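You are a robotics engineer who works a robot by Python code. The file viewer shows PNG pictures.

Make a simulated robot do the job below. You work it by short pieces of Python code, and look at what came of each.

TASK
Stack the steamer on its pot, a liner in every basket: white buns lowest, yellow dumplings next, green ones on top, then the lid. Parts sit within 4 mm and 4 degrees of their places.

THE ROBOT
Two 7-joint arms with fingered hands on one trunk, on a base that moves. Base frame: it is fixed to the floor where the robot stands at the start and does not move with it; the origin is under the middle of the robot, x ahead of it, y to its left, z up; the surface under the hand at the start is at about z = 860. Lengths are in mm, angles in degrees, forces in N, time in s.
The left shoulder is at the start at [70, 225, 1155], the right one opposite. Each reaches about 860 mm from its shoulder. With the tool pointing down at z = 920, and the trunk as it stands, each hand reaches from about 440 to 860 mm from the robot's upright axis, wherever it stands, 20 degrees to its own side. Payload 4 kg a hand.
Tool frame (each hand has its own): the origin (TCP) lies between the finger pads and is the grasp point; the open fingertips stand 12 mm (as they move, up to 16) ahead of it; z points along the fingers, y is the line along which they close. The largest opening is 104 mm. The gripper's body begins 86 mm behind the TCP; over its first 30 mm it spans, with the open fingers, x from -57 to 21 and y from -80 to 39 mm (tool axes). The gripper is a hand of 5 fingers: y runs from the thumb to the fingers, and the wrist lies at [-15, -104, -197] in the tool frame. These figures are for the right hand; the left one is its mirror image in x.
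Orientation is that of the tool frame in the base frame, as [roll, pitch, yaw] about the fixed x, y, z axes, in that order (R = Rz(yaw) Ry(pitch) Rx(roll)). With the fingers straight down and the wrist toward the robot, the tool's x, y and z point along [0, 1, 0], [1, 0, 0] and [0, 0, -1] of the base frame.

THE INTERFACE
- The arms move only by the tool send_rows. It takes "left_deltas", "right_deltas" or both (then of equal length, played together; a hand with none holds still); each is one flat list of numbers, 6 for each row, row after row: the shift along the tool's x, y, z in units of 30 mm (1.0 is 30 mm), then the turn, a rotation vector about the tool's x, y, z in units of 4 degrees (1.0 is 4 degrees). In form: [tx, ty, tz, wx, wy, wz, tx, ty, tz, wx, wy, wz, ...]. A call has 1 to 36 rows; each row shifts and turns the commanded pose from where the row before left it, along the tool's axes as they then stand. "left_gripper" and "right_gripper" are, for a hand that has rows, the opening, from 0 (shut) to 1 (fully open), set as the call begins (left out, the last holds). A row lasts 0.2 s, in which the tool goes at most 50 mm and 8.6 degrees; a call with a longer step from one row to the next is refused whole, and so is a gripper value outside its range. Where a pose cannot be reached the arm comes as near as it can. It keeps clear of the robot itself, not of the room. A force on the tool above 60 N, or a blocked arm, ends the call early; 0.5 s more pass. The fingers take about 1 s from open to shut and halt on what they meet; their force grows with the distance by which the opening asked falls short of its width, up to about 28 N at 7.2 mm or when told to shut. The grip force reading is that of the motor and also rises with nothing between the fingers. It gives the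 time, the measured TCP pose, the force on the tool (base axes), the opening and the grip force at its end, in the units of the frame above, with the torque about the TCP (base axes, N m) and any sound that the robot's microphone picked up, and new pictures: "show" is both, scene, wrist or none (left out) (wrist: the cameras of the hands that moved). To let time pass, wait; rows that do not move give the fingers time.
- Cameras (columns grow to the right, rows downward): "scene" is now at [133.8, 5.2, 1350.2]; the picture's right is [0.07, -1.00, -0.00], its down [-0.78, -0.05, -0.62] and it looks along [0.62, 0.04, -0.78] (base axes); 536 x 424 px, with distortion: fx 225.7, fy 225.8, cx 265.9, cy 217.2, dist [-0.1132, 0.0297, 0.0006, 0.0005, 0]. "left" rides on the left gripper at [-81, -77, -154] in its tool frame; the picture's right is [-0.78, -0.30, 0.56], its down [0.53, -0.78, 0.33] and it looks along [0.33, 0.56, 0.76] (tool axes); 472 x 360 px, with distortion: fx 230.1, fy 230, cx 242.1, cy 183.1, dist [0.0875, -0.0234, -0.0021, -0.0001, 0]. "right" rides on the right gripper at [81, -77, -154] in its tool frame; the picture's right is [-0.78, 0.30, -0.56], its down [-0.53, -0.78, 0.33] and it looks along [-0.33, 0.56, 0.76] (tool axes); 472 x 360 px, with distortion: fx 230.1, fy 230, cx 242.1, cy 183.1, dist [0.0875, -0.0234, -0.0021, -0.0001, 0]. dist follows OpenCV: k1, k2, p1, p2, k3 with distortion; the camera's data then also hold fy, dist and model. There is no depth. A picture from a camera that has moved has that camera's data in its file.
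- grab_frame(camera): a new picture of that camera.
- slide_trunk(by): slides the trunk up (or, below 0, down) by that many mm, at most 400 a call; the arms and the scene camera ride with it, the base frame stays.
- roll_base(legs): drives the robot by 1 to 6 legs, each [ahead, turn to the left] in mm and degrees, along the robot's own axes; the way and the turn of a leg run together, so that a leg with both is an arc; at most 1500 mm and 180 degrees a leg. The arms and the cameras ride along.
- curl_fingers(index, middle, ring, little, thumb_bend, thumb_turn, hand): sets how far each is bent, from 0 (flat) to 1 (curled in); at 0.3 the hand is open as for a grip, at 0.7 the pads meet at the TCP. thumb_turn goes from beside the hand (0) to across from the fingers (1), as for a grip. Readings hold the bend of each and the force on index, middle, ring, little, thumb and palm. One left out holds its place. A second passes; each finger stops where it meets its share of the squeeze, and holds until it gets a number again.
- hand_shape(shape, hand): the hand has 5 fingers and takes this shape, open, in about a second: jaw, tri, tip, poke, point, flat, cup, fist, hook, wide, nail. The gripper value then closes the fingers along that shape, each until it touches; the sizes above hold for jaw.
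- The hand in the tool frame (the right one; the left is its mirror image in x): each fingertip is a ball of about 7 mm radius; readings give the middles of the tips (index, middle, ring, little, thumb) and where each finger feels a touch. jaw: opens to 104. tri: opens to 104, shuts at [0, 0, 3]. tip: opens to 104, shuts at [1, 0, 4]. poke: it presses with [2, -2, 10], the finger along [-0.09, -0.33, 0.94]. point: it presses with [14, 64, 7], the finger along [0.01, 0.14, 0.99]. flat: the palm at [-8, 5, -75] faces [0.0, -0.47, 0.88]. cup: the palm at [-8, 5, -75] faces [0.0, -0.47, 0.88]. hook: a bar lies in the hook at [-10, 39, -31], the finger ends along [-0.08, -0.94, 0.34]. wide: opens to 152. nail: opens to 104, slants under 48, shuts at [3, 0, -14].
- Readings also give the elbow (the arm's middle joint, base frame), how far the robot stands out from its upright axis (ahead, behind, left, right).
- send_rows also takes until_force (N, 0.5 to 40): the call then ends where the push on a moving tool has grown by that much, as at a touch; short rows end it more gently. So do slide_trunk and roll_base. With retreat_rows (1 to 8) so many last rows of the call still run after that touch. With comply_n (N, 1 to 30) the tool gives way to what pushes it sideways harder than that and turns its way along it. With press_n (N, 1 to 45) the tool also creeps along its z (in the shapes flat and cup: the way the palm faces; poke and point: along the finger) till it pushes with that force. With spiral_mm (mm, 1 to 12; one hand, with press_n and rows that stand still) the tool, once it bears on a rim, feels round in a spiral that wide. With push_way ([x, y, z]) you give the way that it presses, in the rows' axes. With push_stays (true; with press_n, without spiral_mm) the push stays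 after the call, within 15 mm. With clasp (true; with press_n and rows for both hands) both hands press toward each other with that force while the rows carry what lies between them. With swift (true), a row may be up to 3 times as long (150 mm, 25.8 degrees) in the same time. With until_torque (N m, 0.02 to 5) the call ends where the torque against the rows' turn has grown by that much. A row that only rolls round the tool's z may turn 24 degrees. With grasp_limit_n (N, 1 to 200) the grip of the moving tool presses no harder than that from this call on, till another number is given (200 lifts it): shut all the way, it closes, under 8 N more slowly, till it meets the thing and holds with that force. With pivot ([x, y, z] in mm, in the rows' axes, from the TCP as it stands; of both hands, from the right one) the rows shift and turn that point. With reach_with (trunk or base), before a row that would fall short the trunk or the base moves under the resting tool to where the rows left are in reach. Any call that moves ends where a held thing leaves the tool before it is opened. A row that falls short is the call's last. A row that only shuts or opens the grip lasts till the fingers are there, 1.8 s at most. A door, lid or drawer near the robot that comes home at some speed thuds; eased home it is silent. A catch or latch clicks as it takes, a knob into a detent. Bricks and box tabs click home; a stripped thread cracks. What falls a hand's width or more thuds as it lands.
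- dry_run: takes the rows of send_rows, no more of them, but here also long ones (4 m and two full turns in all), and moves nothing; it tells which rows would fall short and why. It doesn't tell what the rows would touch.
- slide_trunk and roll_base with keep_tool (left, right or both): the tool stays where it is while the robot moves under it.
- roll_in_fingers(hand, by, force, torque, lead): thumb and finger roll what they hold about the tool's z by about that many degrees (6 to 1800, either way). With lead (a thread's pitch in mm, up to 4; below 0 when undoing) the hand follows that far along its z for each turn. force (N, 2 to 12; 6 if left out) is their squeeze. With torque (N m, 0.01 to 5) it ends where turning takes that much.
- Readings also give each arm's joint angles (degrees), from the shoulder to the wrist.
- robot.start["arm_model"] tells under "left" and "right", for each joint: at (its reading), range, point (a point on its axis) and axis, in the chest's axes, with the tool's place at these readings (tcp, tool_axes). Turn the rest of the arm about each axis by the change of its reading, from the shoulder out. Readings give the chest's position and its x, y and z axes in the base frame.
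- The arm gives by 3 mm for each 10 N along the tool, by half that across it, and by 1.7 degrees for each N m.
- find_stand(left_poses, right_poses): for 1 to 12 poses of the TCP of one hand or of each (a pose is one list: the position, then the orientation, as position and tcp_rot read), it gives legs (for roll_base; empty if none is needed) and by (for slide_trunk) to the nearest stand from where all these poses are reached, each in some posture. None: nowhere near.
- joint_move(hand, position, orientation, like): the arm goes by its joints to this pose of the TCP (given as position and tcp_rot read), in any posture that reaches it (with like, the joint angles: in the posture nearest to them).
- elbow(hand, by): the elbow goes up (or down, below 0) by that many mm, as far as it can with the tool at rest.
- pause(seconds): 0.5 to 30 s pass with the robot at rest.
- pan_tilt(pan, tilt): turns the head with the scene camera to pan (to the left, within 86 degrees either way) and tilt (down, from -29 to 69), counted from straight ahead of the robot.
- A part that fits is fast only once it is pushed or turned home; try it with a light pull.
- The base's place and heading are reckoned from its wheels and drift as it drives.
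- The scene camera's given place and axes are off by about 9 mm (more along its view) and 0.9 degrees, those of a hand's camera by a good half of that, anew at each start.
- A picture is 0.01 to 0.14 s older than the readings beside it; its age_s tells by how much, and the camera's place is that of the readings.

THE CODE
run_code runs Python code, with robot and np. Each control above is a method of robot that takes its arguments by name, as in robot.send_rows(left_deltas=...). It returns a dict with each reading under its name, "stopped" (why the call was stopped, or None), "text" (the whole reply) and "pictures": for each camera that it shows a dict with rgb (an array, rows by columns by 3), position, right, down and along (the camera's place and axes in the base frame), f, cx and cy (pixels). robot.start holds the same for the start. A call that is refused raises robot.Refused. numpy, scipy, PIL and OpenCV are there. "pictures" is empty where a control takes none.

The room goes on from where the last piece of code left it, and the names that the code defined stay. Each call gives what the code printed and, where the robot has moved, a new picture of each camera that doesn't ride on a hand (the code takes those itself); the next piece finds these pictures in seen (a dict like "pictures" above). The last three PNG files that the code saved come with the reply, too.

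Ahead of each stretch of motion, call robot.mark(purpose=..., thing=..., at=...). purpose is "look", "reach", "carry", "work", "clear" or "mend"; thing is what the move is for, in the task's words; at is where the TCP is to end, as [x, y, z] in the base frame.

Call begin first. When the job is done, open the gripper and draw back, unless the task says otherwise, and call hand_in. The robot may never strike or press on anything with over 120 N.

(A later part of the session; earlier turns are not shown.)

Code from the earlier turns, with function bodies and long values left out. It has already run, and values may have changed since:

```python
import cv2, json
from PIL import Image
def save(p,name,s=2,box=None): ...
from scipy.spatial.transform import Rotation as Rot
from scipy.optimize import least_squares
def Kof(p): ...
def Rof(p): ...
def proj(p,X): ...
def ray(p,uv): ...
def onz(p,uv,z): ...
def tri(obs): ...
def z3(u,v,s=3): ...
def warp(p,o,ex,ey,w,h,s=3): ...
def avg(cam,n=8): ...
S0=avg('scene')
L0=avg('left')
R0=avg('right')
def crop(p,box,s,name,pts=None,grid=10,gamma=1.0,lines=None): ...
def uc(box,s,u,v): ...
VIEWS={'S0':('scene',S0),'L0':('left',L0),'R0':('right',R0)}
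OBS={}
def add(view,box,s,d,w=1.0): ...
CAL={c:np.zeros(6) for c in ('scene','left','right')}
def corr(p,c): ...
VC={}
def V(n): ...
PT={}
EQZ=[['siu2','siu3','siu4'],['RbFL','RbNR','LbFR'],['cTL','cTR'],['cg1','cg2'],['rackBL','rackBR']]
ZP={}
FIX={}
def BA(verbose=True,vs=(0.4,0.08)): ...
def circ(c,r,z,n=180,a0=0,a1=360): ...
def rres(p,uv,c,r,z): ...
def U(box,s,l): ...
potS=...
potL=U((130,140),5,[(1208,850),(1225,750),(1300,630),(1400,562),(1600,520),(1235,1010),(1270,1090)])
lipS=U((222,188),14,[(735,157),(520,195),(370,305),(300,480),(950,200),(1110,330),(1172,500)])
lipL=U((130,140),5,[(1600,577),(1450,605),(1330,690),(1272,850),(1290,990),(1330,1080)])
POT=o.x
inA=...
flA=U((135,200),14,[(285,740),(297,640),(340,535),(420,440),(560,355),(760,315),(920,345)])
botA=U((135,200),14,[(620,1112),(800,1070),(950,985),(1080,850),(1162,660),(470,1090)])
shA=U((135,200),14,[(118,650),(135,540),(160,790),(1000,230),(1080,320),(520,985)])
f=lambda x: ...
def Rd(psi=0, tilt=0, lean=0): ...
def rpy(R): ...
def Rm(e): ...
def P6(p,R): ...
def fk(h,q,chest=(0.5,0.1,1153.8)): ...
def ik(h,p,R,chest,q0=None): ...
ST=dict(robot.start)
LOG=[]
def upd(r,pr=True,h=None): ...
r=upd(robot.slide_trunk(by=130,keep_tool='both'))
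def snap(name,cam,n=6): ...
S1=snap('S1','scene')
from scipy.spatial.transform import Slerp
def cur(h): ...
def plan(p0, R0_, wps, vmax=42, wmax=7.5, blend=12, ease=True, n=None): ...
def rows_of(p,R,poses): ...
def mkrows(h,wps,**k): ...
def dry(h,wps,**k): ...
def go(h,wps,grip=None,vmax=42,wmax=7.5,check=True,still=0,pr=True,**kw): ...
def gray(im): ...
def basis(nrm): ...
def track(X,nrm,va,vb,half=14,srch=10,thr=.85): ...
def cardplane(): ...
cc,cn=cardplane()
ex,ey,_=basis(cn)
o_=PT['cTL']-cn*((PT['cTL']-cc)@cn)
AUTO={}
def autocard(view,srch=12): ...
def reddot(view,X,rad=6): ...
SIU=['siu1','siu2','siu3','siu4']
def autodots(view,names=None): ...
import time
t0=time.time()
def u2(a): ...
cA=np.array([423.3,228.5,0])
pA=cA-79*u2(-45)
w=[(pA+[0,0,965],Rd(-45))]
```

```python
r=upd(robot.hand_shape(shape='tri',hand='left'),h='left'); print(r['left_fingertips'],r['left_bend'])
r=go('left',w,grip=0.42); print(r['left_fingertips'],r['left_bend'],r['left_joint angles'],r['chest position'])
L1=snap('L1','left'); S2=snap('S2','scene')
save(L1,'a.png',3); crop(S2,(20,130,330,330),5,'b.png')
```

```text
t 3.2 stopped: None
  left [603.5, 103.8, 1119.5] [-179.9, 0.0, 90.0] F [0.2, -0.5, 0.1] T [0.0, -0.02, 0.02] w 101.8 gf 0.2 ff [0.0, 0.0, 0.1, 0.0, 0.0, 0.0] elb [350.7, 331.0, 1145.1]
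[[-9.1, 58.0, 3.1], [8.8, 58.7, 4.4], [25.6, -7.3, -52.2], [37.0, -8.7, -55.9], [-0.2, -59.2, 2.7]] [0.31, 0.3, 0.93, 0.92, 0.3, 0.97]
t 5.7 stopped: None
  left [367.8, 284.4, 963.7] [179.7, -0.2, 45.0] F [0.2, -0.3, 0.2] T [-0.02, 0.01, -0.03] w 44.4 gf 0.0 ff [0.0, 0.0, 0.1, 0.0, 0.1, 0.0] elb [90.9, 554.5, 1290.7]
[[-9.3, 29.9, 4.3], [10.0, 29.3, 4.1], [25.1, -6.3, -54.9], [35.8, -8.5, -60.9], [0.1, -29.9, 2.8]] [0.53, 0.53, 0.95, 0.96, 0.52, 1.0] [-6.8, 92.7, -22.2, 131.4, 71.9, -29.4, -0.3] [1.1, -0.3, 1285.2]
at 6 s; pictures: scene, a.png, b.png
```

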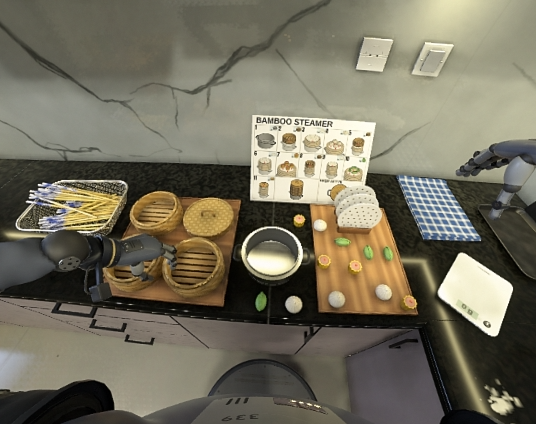

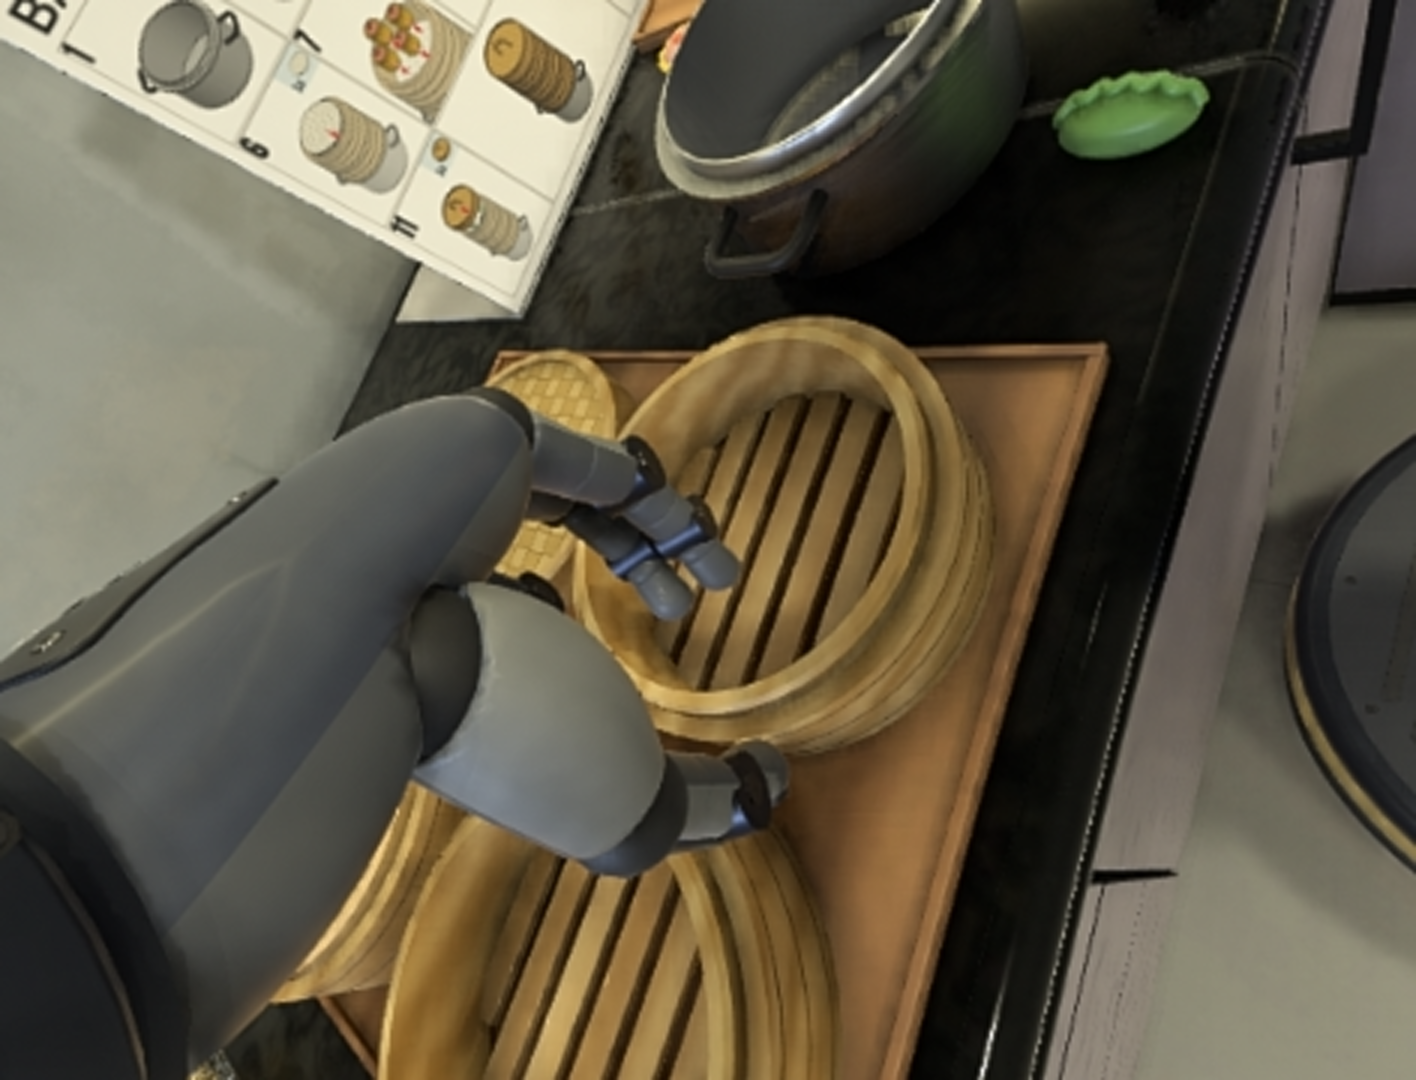

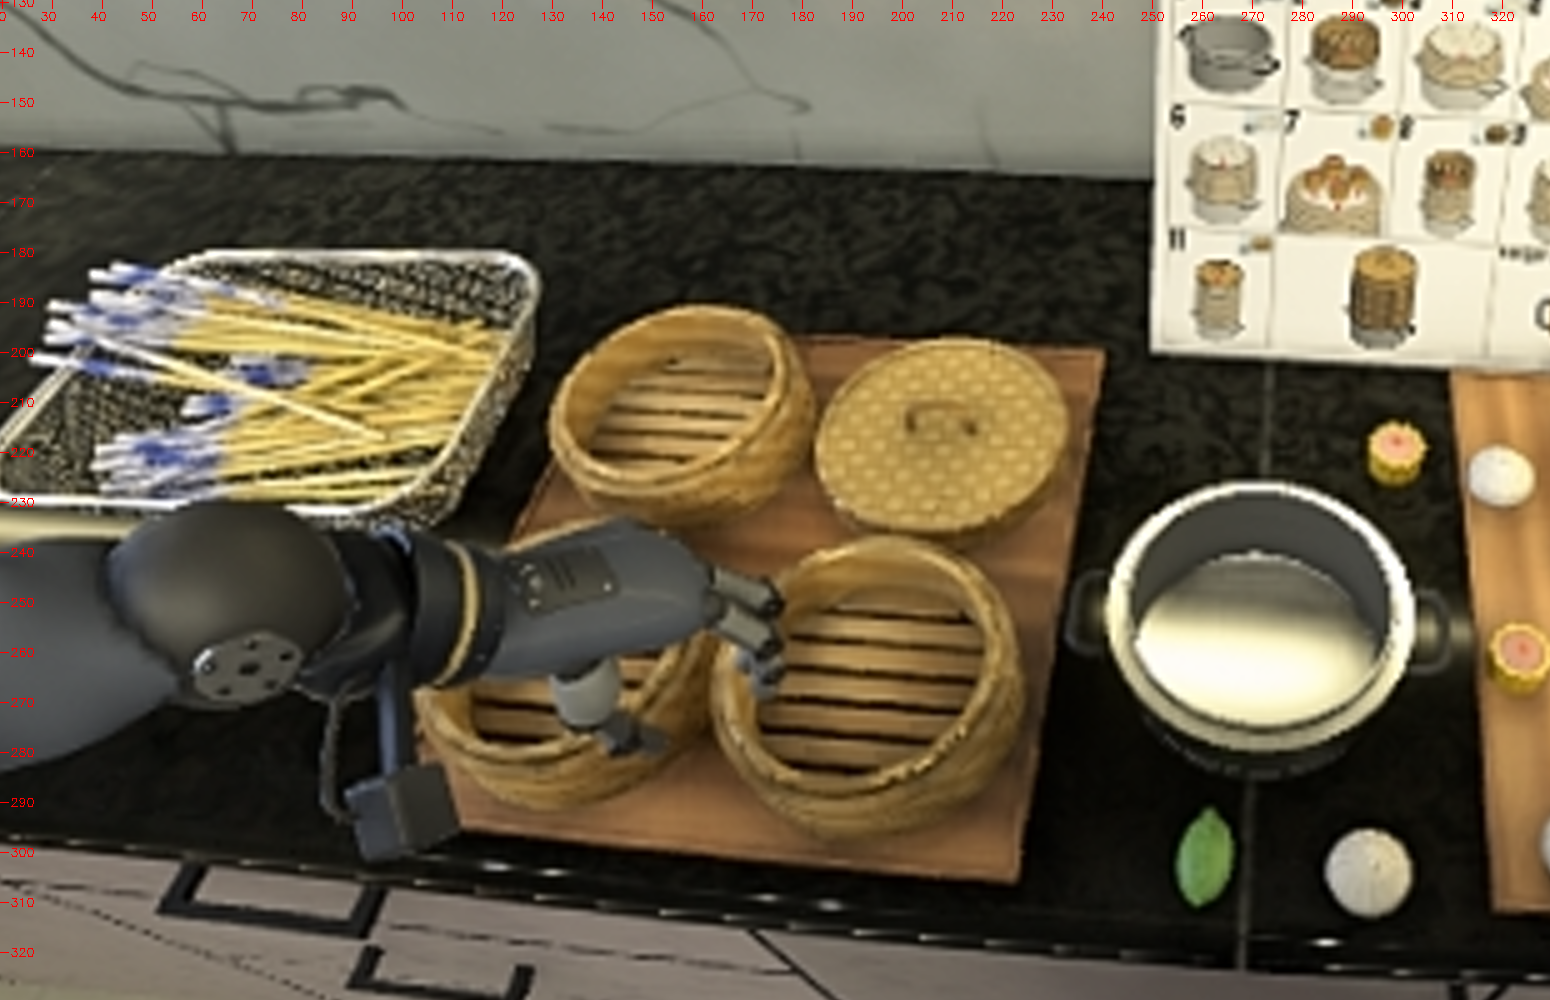

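```python
autocard('L1',15)
add('L1',(0,0),3,dict(LbNR=(1106,343),LbFR=(499,351)))
BA(False)
cA=np.array([423.3,228.5,0])
def bmodel(c,z0,B=None):
    B=B or BM
    return [circ(c,B['ri'],z0+B['h']),circ(c,B['rl'],z0+B['h']),circ(c,B['ro'],z0+B['hs']),circ(c,B['ro'],z0),circ(c,B['ri'],z0+B['hf'])]
BM=dict(ri=72,rl=78,ro=86,h=54,hs=46,hf=12)
p=V('L1')
crop(p,(180,95,345,265),8,'a.png',lines=[proj(p,l) for l in bmodel(cA,866)])
crop(p,(180,95,345,265),8,'b.png')
crop(p,(205,0,410,100),8,'c.png',gamma=.7,lines=[proj(p,circ(POT,POT[2],POT[3])),proj(p,circ(POT,POT[4],POT[5]))])
```

```text
L1 card matches 16
scene [-6.12, -12.07, 0.67, 0.19, 1.1, -0.59] sd [2.9, 2.47, 2.78, 0.18, 0.21, 0.18]
left [5.46, 0.52, 2.78, -0.46, 0.11, -0.61] sd [1.78, 1.88, 2.2, 0.18, 0.16, 0.2]
right [2.14, 0.48, 0.18, -0.94, -0.15, 0.61] sd [2.59, 2.37, 2.65, 0.23, 0.2, 0.19]
cost 41.49805488227656
at 6 s; pictures: a.png, b.png, c.png
```

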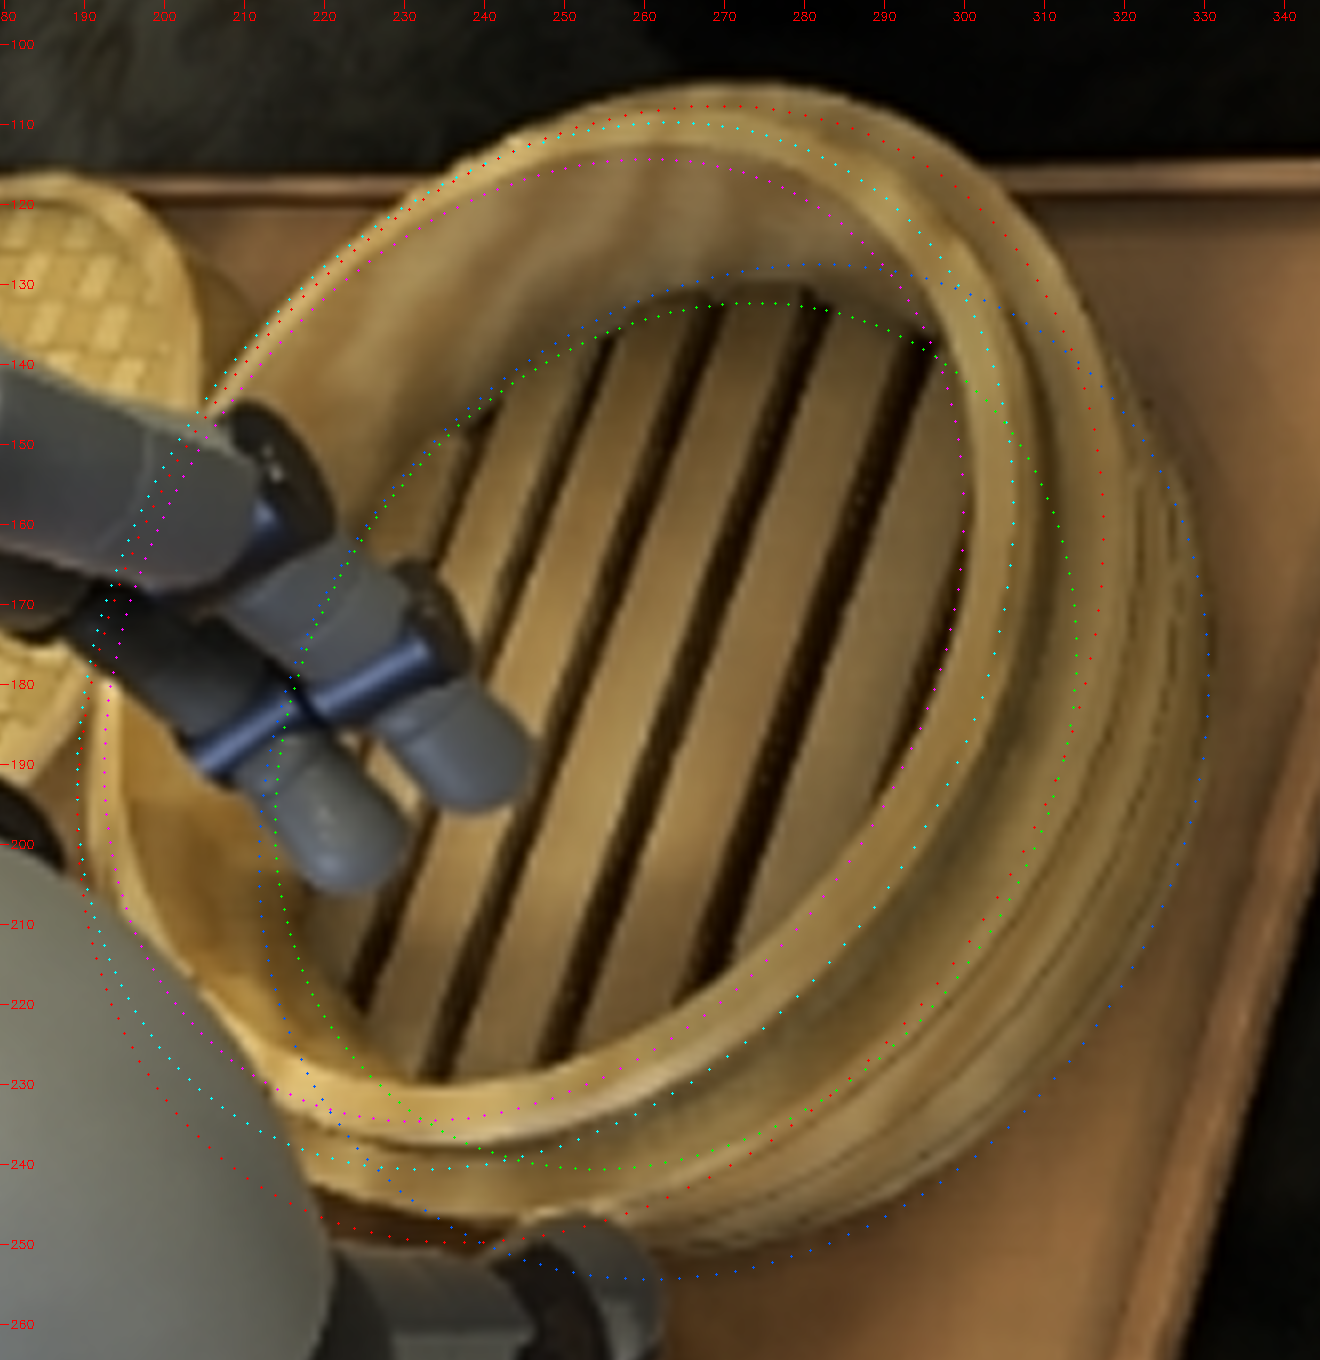

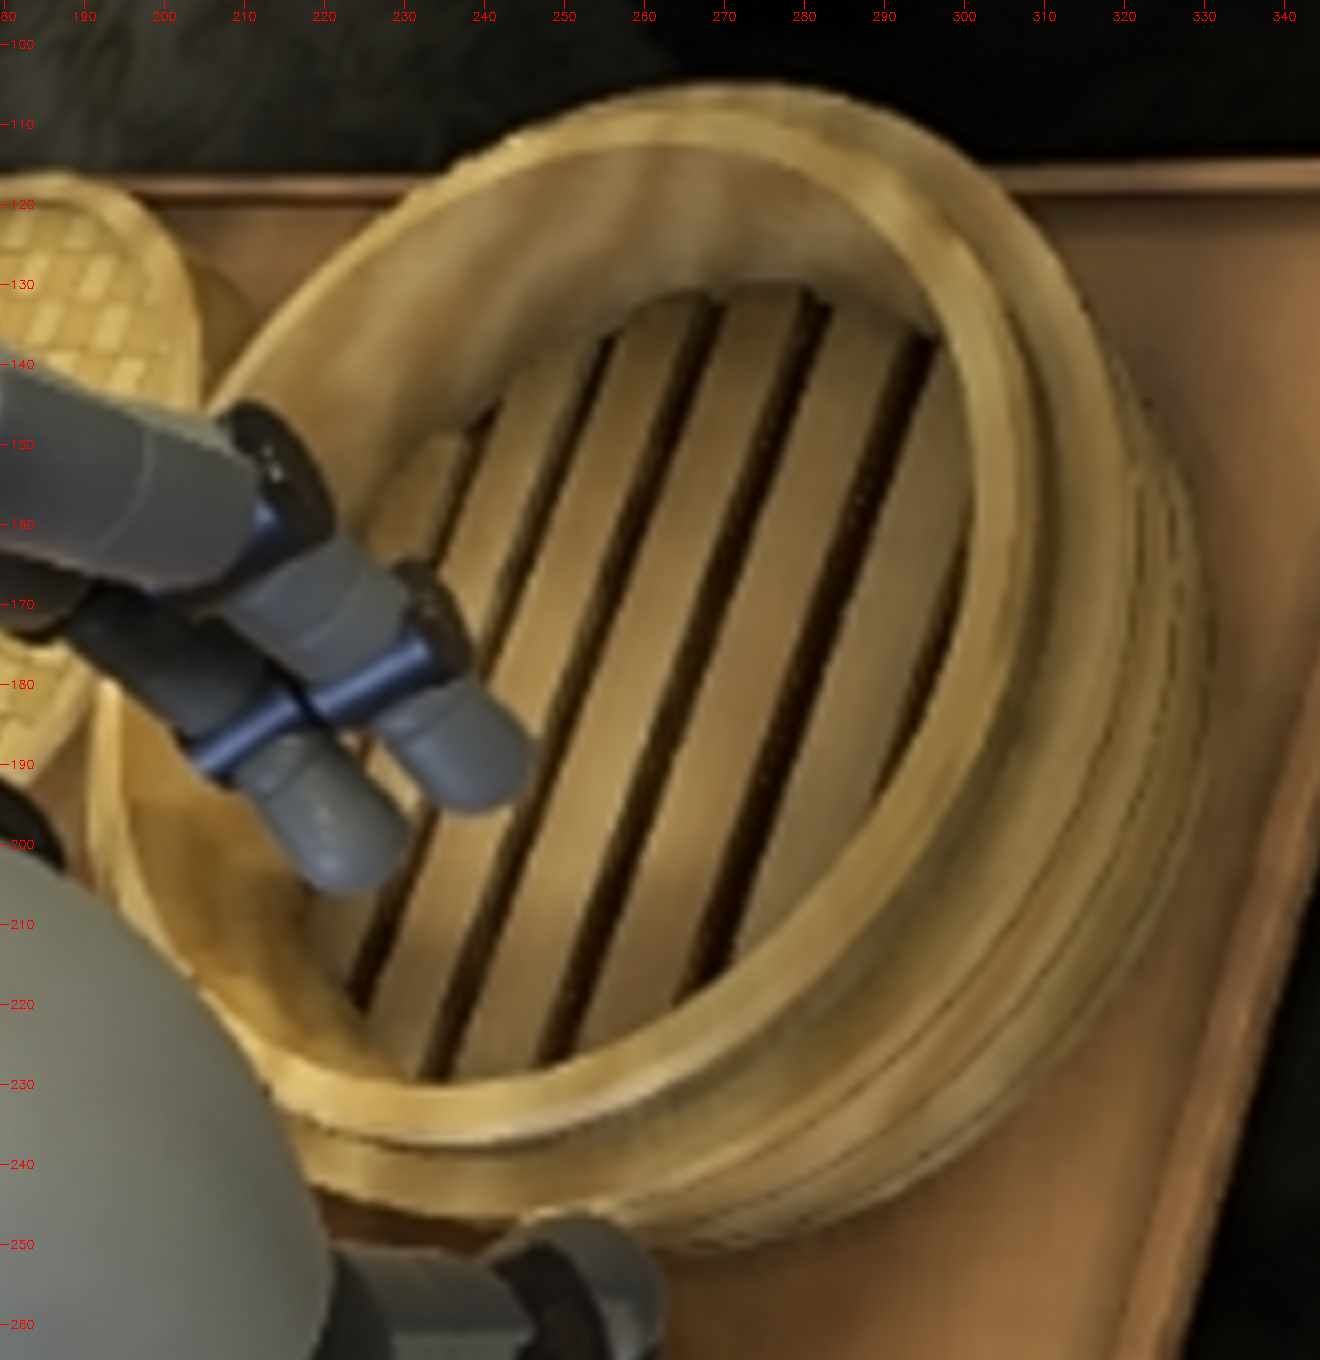

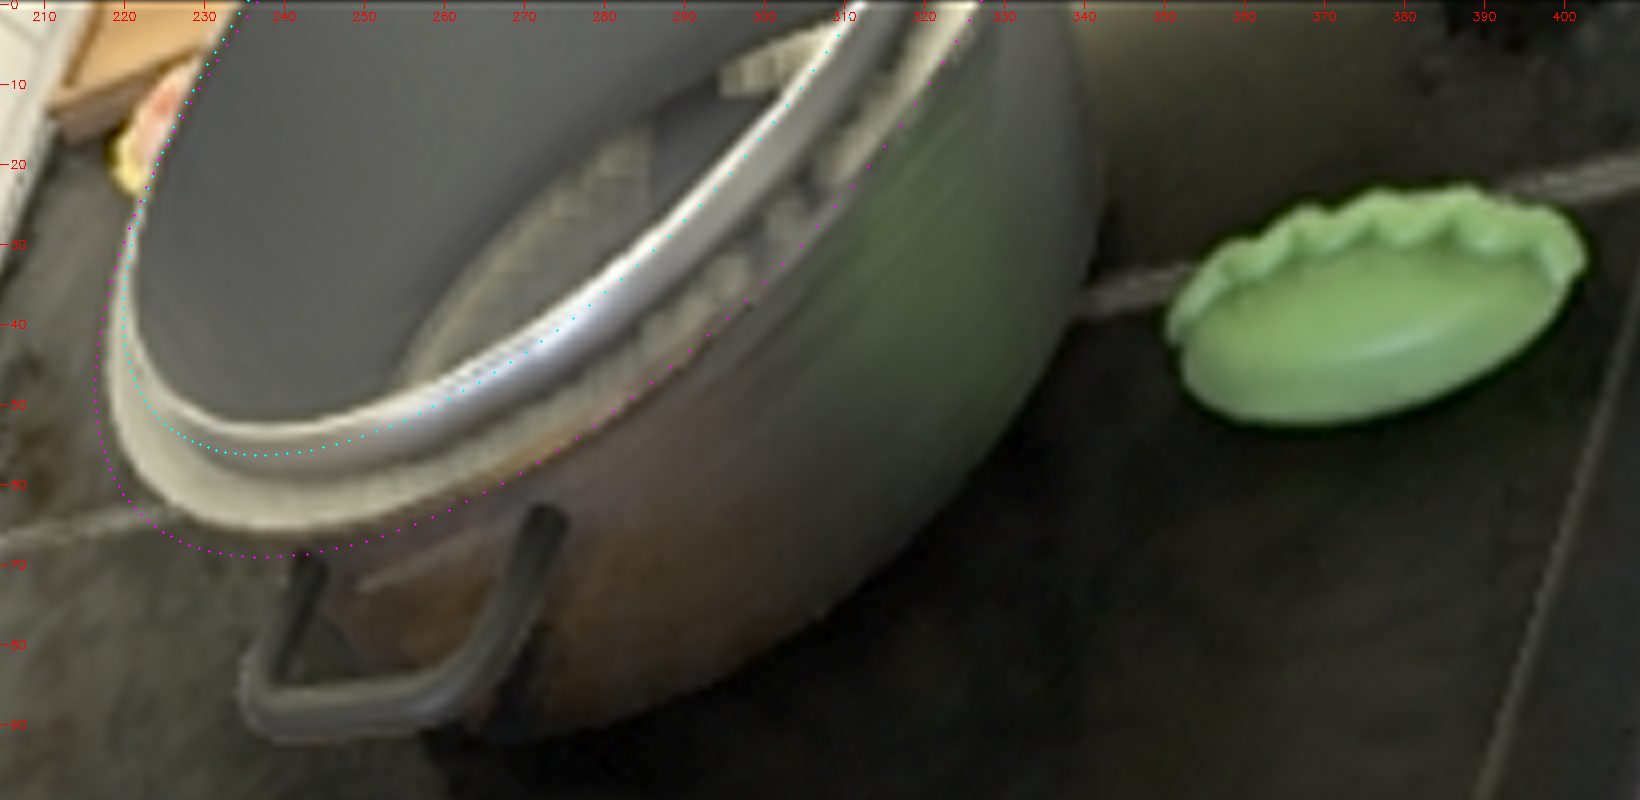

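```python
def tool2base(st,h,x): return np.array(st[h+'_position'])+Rm(st[h+'_tcp_rot'])@np.array(x,float)
def cam2tool(view):
    cam,p=VIEWS[view]; st=p['st']; R=Rm(st[cam+'_tcp_rot']); return R.T@(p['position']-st[cam+'_position']), R.T@Rof(p)
L0['st']=R0['st']=S0['st']=dict(robot.start)
for v in ('L0','L1','R0'): a,b=cam2tool(v); print(v,np.round(a,2).tolist(),np.round(b,4).tolist())
def tipsuv(view,h): 
    st=VIEWS[view][1]['st']; return proj(V(view),[tool2base(st,h,x) for x in st[h+'_fingertips']])
def tipcircles(view,h):
    st=VIEWS[view][1]['st']; p=V(view); out=[]
    for x in st[h+'_fingertips']:
        X=tool2base(st,h,x); d=X-p['position']; d/=np.linalg.norm(d); a=np.cross(d,[0,0,1.]); a/=np.linalg.norm(a); b=np.cross(d,a)
        t=np.linspace(0,2*np.pi,30); out.append(proj(p,X+7*(np.outer(np.cos(t),a)+np.outer(np.sin(t),b))))
    return out
a=crop(L1,(200,165,280,280),8,None,lines=tipcircles('L1','left')); b=crop(L0,(185,145,245,200),8,None,lines=tipcircles('L0','left')); c=crop(L0,(240,270,300,330),8,None,lines=tipcircles('L0','left'))
Image.fromarray(np.hstack([a,np.vstack([b,c])])).save('a.png')
a=crop(R0,(235,140,295,195),8,None,lines=tipcircles('R0','right'),gamma=.7); b=crop(R0,(190,265,250,320),8,None,lines=tipcircles('R0','right'),gamma=.7)
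Image.fromarray(np.hstack([a,b])).save('b.png')
a=crop(S1,(445,140,525,230),9,None,lines=tipcircles('S1','right'),gamma=.7); b=crop(S0,(200,70,260,160),9,None,lines=tipcircles('S0','left'),gamma=.7)
Image.fromarray(np.hstack([a,b])).save('c.png')
```

```text
L0 [-81.5, -77.17, -153.97] [[-0.7758, 0.5348, 0.3349], [-0.295, -0.7766, 0.5565], [0.5577, 0.333, 0.7603]]
L1 [-81.06, -77.25, -154.89] [[-0.7752, 0.5368, 0.3329], [-0.2978, -0.7753, 0.5571], [0.5571, 0.3328, 0.7608]]
R0 [80.33, -78.64, -153.57] [[-0.7758, -0.5366, -0.332], [0.2957, -0.7739, 0.5601], [-0.5575, 0.3363, 0.759]]
at 6 s; pictures: a.png, b.png, c.png
```

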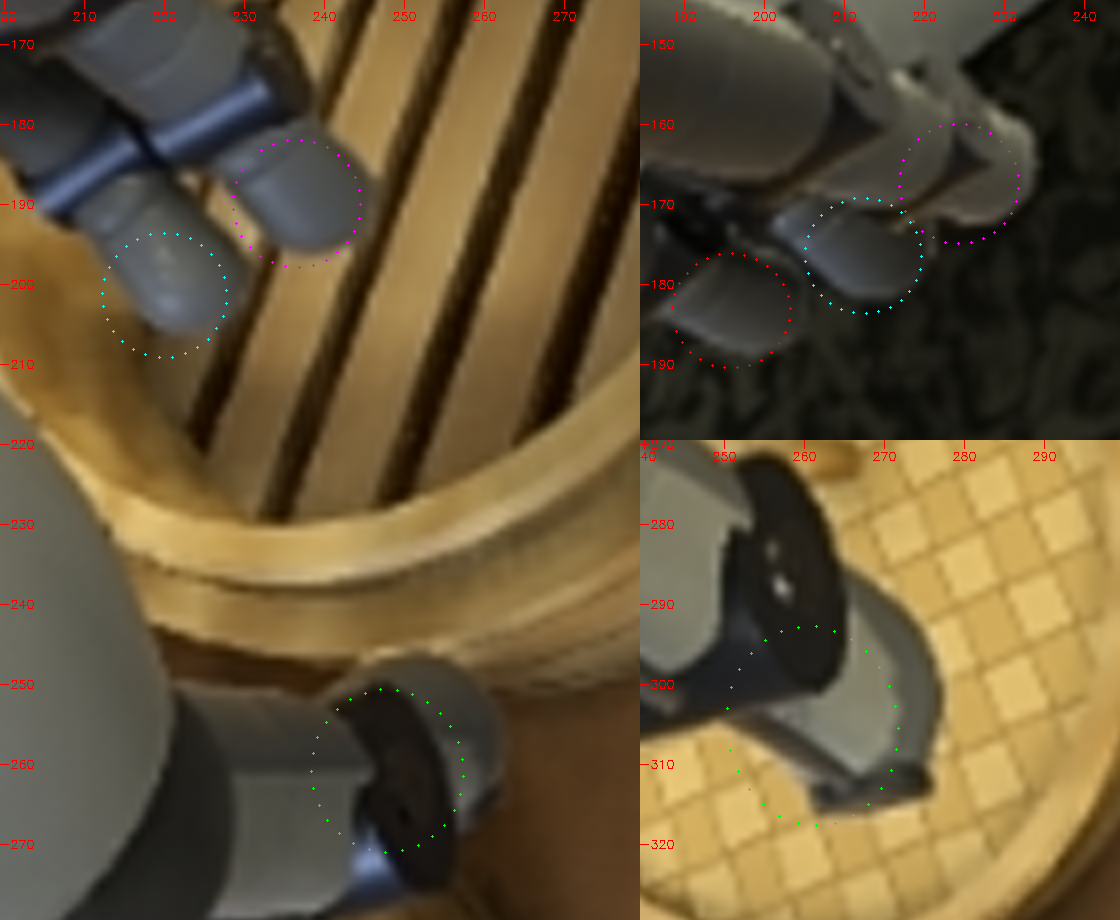

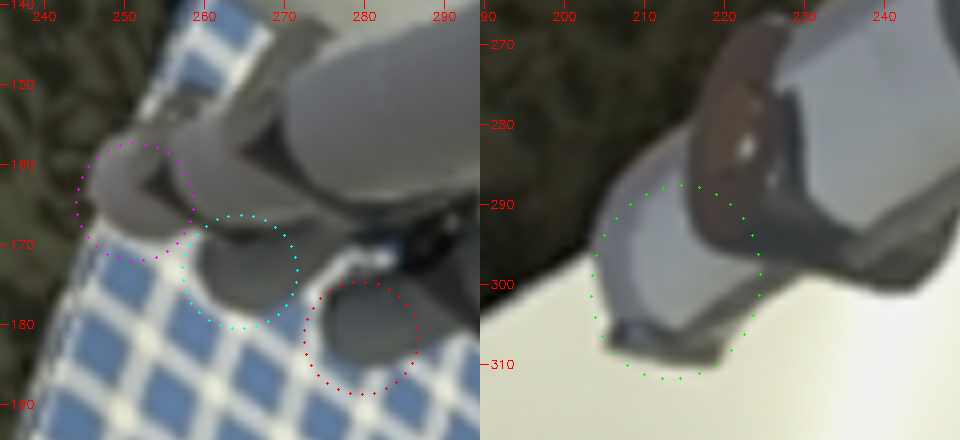

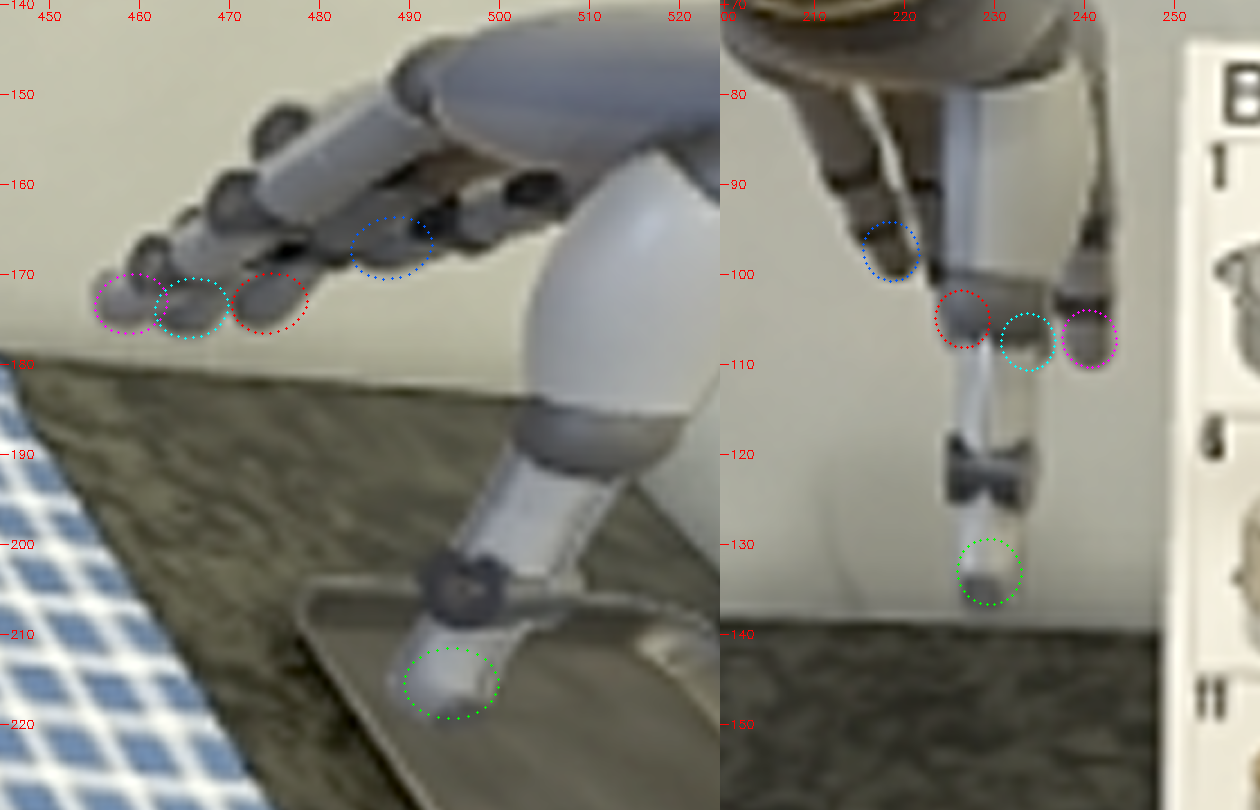

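```python
def addtip(view,h,i,box,s,uv,w=.6):
    st=VIEWS[view][1]['st']; k=f't_{view}_{h}{i}'
    cam,p=VIEWS[view]
    if cam==h:   # take the tool pose from the picture's own data
        Rc=CT[h][1]; Rt=Rof(p)@Rc.T; X=p['position']-Rt@CT[h][0]+Rt@np.array(st[h+'_fingertips'][i])
    else: X=tool2base(st,h,st[h+'_fingertips'][i])
    FIX[k]=(X,.7 if cam==h else 1.2); OBS[k]={view:(uc(box,s,*uv),w)}
def orth(M): u,_,vt=np.linalg.svd(M); return u@vt
Rl=orth((cam2tool('L0')[1]+cam2tool('L1')[1]+np.diag([-1,1,1])@cam2tool('R0')[1]@np.diag([-1,1,1]))/3)
CT={'left':(np.array([-81,-77.3,-154.]),Rl),'right':(np.array([81,-77.3,-154.]),np.diag([-1,1,1])@Rl@np.diag([-1,1,1]))}
addtip('L1','left',0,(180,95),8,(473,753));addtip('L1','left',1,(180,95),8,(350,833));addtip('L1','left',4,(180,95),8,(580,1303),.3)
addtip('L0','left',0,(185,145),8,(342,168));addtip('L0','left',1,(185,145),8,(235,245));addtip('L0','left',2,(185,145),8,(112,297))
addtip('R0','right',0,(235,140),8,(143,185));addtip('R0','right',1,(235,140),8,(250,255));addtip('R0','right',2,(235,140),8,(375,316))
for i,q in ((0,(122,298)),(1,(187,308)),(2,(266,300)),(4,(440,683))): addtip('S1','right',i,(445,140),9,q)
addtip('S0','left',0,(200,70),9,(369,342));addtip('S0','left',4,(200,70),9,(264,574))
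EX=dict(px=472.7,py=4.5,pfr=88,pfz=927,plr=75,plz=934,Ax=423,Ay=228,ri=72,rl=78,ro=86,zt=920,zf=878,zs=912,zb=866)
RINGS=[('S0',potS,('px','py','pfr','pfz')),('L0',potL,('px','py','pfr','pfz')),('S0',lipS,('px','py','plr','plz')),('L0',lipL,('px','py','plr','plz')),
 ('L1',U((205,0),8,[(107,380),(130,470),(200,515),(300,527),(430,497),(560,442),(700,335),(840,188),(975,10)]),('px','py','pfr','pfz')),
 ('L1',U((205,0),8,[(135,280),(160,370),(270,424),(400,395),(520,330),(650,228),(780,90),(175,130)]),('px','py','plr','plz')),
 ('S0',inA,('Ax','Ay','ri','zt')),('S0',flA,('Ax','Ay','ri','zf')),('S0',botA,('Ax','Ay','ro','zb')),('S0',shA[:5],('Ax','Ay','ro','zs')),
 ('L1',U((180,95),8,[(660,145),(520,172),(390,250),(800,185),(900,275),(955,390),(972,520),(940,680),(865,820),(740,955),(600,1045),(440,1082),(300,1065),(170,955),(122,780)]),('Ax','Ay','ri','zt')),
 ('L1',U((180,95),8,[(670,108),(800,138),(1010,520),(985,660),(900,830),(780,970),(600,1085),(440,1117),(300,1100),(90,760)]),('Ax','Ay','rl','zt')),
 ('L1',U((180,95),8,[(745,82),(620,98),(880,112),(1000,198),(1080,315),(480,1217),(360,1200)]),('Ax','Ay','ro','zs')),
 ('L1',U((180,95),8,[(1215,660),(1200,800),(1130,960),(1010,1110),(860,1212),(720,1250)]),('Ax','Ay','ro','zb')),
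 ('L1',U((180,95),8,[(790,284),(690,292),(870,305),(560,365),(310,900),(340,985)]),('Ax','Ay','ri','zf'))]
def BA(verbose=False,vs=(0.6,0.12)):
    from scipy.sparse import lil_matrix
    names=[k for k in OBS if len(OBS[k])>1 or k in FIX]
    for k in names:
        if k not in PT: PT[k]=FIX[k][0] if k in FIX else tri([(V(v),o[0]) for v,o in OBS[k].items()])[0]
    cams=list(CAL); vn=[v for v in VIEWS if any(v in OBS[k] for k in names) or any(g[0]==v for g in RINGS)]
    idx={k:i for i,k in enumerate(names)}; en=list(EX)
    per={v:([idx[k] for k in names if v in OBS[k]],np.array([OBS[k][v][0] for k in names if v in OBS[k]]),np.array([OBS[k][v][1] for k in names if v in OBS[k]])) for v in vn}
    x0=np.r_[np.concatenate([CAL[c] for c in cams]),np.concatenate([VC.get(v,np.zeros(6)) for v in vn]),[EX[k] for k in en],np.concatenate([PT[k] for k in names])]
    n0=18+6*len(vn); n1=n0+len(en)
    loc=[ray(VIEWS[v][1],uv)@Rof(VIEWS[v][1]) for v,uv,_ in RINGS]
    def f(x):
        P=x[n1:].reshape(-1,3); r=[]; E=dict(zip(en,x[n0:n1])); Q={}
        for j,v in enumerate(vn):
            cam,p=VIEWS[v]; i=cams.index(cam); vc=x[18+6*j:24+6*j]
            I,U_,w=per[v]; Q[v]=q=corr(corr(p,x[6*i:6*i+6]),vc)
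            if len(I):
                hand=np.array([names[a].startswith(f't_{v}_{cam}') for a in I])
                e=proj(q,P[I])
                if hand.any(): e[hand]=proj(corr(p,x[6*i:6*i+6]),P[I][hand])
                r.append(((e-U_)*w[:,None]/0.35).ravel())
            r.append(vc/np.array([vs[0]]*3+[vs[1]]*3))
        for (v,uv,(a,b,c,d)),l in zip(RINGS,loc):
            q=Q[v]; D=l@Rof(q).T; t=(E[d]-q['position'][2])/D[:,2]; X=q['position']+D*t[:,None]
            r.append((np.hypot(X[:,0]-E[a],X[:,1]-E[b])-E[c])/(t/230*0.6/np.sqrt(np.abs(D[:,2]))))
        for i,c in enumerate(cams):
            s=np.array([5,5,8,.55,.55,.55])*(1 if c=='scene' else .6); r.append(x[6*i:6*i+6]/s)
        for g in EQZ:
            z=P[[idx[k] for k in g if k in idx],2]; r.append((z-z.mean())/0.7)
        for k,(z,s) in ZP.items(): r.append([(P[idx[k],2]-z)/s])
        for k,(X,s) in FIX.items(): r.append((P[idx[k]]-X)/s)
        return np.concatenate(r)
    o=least_squares(f,x0,loss='soft_l1',f_scale=2.5,max_nfev=15)
    x=o.x
    for i,c in enumerate(cams): CAL[c]=x[6*i:6*i+6]
    for j,v in enumerate(vn): VC[v]=x[18+6*j:24+6*j]
    for k,v in zip(en,x[n0:n1]): EX[k]=v
    for k in names: PT[k]=x[n1:].reshape(-1,3)[idx[k]]
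    sd=np.sqrt(np.diag(np.linalg.pinv(o.jac.T@o.jac)))
    for i,c in enumerate(cams): print(c,np.round(CAL[c],2).tolist(),'sd',np.round(sd[6*i:6*i+6],2).tolist())
    print('cost',o.cost); print({k:(round(EX[k],1),round(s,1)) for k,s in zip(en,sd[n0:n1])})
    print({v:np.round(VC[v],2).tolist() for v in vn})
    for k in names:
        e={v:round(float(np.linalg.norm(proj(V(v),PT[k])[0]-q[0])),1) for v,q in OBS[k].items()}
        if verbose or max(e.values())>1.2: print(k,PT[k],sd[n1+3*idx[k]:n1+3*idx[k]+3],e)
np.set_printoptions(legacy='1.25') if hasattr(np,'__version__') and int(np.__version__[0])>=2 else None
ZP['cBL']=(860,3)
BA()
for k in SIU+['RbFL','RbNR','RbNL','LbFR','LbNR','cBL','rackBL','rackBR','h6']: print(k,PT.get(k))
```

```text
scene [-3.2, -11.21, -2.09, 0.18, 0.8, -0.53] sd [1.98, 1.4, 1.08, 0.16, 0.18, 0.12]
left [2.47, 2.71, 1.07, -0.33, 0.34, -0.36] sd [0.67, 0.75, 1.2, 0.17, 0.15, 0.14]
right [1.02, 4.02, -1.03, -0.8, -0.22, 0.7] sd [0.99, 0.93, 1.5, 0.21, 0.19, 0.15]
cost 82.28933921657946
{'px': (470.1, 1.1), 'py': (3.0, 0.7), 'pfr': (87.3, 0.4), 'pfz': (927.8, 1.2), 'plr': (74.3, 0.4), 'plz': (936.7, 1.2), 'Ax': (422.6, 1.1), 'Ay': (227.0, 0.7), 'ri': (70.8, 0.4), 'rl': (75.8, 0.4), 'ro': (85.9, 0.5), 'zt': (921.9, 1.3), 'zf': (879.3, 1.6), 'zs': (914.0, 1.6), 'zb': (868.4, 1.9)}
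{'S0': [-0.07, 0.07, -0.13, 0.02, 0.0, -0.01], 'L0': [0.24, -0.06, 0.41, 0.06, 0.0, 0.11], 'R0': [0.19, -0.34, -0.07, 0.0, -0.0, 0.06], 'S1': [0.02, -0.2, 0.12, -0.01, 0.03, -0.01], 'L1': [0.03, -0.14, -0.4, -0.05, 0.05, -0.18]}
siu1 [628.5 -84.7 888.8]
siu2 [ 470.7 -154.6  895.7]
siu3 [ 457.3 -246.9  895.9]
siu4 [ 353.5 -384.5  896. ]
RbFL [ 716.2 -130.4  870.2]
RbNR [ 326.8 -413.5  869.6]
RbNL [ 323.1 -130.9  869.7]
LbFR [714.6 131.  870.6]
LbNR [323.7 126.1 867.9]
cBL [724.4  96.9 860.7]
rackBL [ 594.6 -217.   867.7]
rackBR [ 594.6 -326.   867.6]
h6 [ 601.6 -261.2  991.5]
at 6 s; pictures: none, as the robot has not moved
```

```python
cA=np.array([EX['Ax'],EX['Ay'],0]); pA=cA-78.2*u2(-45)
r=go('left',[(pA+[0,0,899],Rd(-45))],vmax=22)
Z6=[0.]*6
def grip(h,g,**kw):
    r=upd(robot.send_rows(**{h+'_deltas':Z6,h+'_gripper':float(g)},**kw),h=h); print('   tips',r[h+'_fingertips']); return r
if r['stopped'] is None and np.linalg.norm(r['left_ft_force'])<2:
    r=grip('left',0.0,grasp_limit_n=22); print(r['text'])
L2=snap('L2','left'); p=V('L2')
BM=dict(ri=70.8,rl=75.8,ro=86,h=53.5,hs=45.6,hf=11)
crop(p,(0,0,472,360),3,'a.png',grid=20,lines=[proj(p,l) for l in bmodel(cA,868.4)])
```

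```text
t 7.1 stopped: None
  left [367.1, 282.1, 901.2] [-179.8, 0.4, 44.9] F [0.2, 0.0, 0.7] T [-0.01, -0.02, 0.01] w 44.4 gf 0.1 ff [0.0, 0.0, 0.0, 0.0, 0.1, 0.0] elb [77.3, 548.6, 1212.3]
t 9.4 stopped: None
  left [367.0, 281.9, 901.4] [-179.9, 0.4, 44.9] F [-0.9, 0.8, -0.1] T [-0.03, 0.0, 0.0] w 8.2 gf 22.0 ff [9.7, 10.5, 0.0, 0.0, 20.4, 0.0] elb [77.3, 548.6, 1212.3]
   left_touch [[-8.6, 6.6, 3.4], [7.9, 6.2, 3.5], None, None, [0.2, -6.7, 2.7]]
   tips [[-8.7, 10.8, 4.3], [7.7, 10.8, 3.2], [25.4, -7.2, -60.1], [35.9, -7.3, -66.3], [0.2, -11.4, 1.8]]
time: 9.4
left_position: [367.0, 281.9, 901.4]
left_tcp_rot: [-179.9, 0.4, 44.9]
left_ft_force: [-0.9, 0.8, -0.1]
left_mean force: [0.2, -0.06, 0.12]
left_ft_torque: [-0.03, 0.0, 0.0]
left_width: 8.2
left_gripper_force: 22.0
left_shape: tri
left_bend: [0.67, 0.67, 0.98, 0.99, 0.66, 1.0]
left_finger forces: [9.7, 10.5, 0.0, 0.0, 20.4, 0.0]
left_fingertips: [[-8.7, 10.8, 4.3], [7.7, 10.8, 3.2], [25.4, -7.2, -60.1], [35.9, -7.3, -66.3], [0.2, -11.4, 1.8]]
left_touch: [[-8.6, 6.6, 3.4], [7.9, 6.2, 3.5], -, -, [0.2, -6.7, 2.7]]
left_joint angles: [-7.6, 79.2, -25.7, 124.9, 64.3, -33.5, -5.5]
left_elbow: [77.3, 548.6, 1212.3]
right_position: [460.0, -388.0, 1213.6]
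right_tcp_rot: [-179.8, 0.1, 90.0]
right_ft_force: [0.3, 0.1, -0.4]
right_mean force: [-0.17, 0.01, 0.05]
right_ft_torque: [-0.01, -0.03, -0.01]
right_width: 103.9
right_gripper_force: 0.1
right_shape: jaw
right_bend: [0.3, 0.3, 0.3, 0.3, 0.3, 0.97]
right_finger forces: [0.1, 0.0, 0.0, 0.0, 0.1, 0.1]
right_fingertips: [[5.9, 58.2, 3.5], [-10.9, 59.4, 4.1], [-28.0, 58.8, 0.3], [-42.7, 57.1, -19.1], [-0.8, -59.4, 1.5]]
right_joint angles: [51.1, 81.8, -22.6, 119.0, 79.0, -86.7, 31.9]
right_elbow: [123.5, -553.3, 1262.7]
left joints allow a turn about the tool's z of: [200.0, -130.0]
trunk travel left (down, up): [-780.0, 160.0]
robot x, y, heading: [-3.3, -1.0, 0.1]
stands out: [536.0, 270.0, 622.0, 622.0]
chest position: [0.9, -0.1, 1285.3]
chest axes: [[1.0, 0.0001, 0.0], [-0.0001, 1.0, 0.0], [0.0, 0.0, 1.0]]
head pan, tilt: [3.7, 51.3]
at 9 s; pictures: scene, a.png
```

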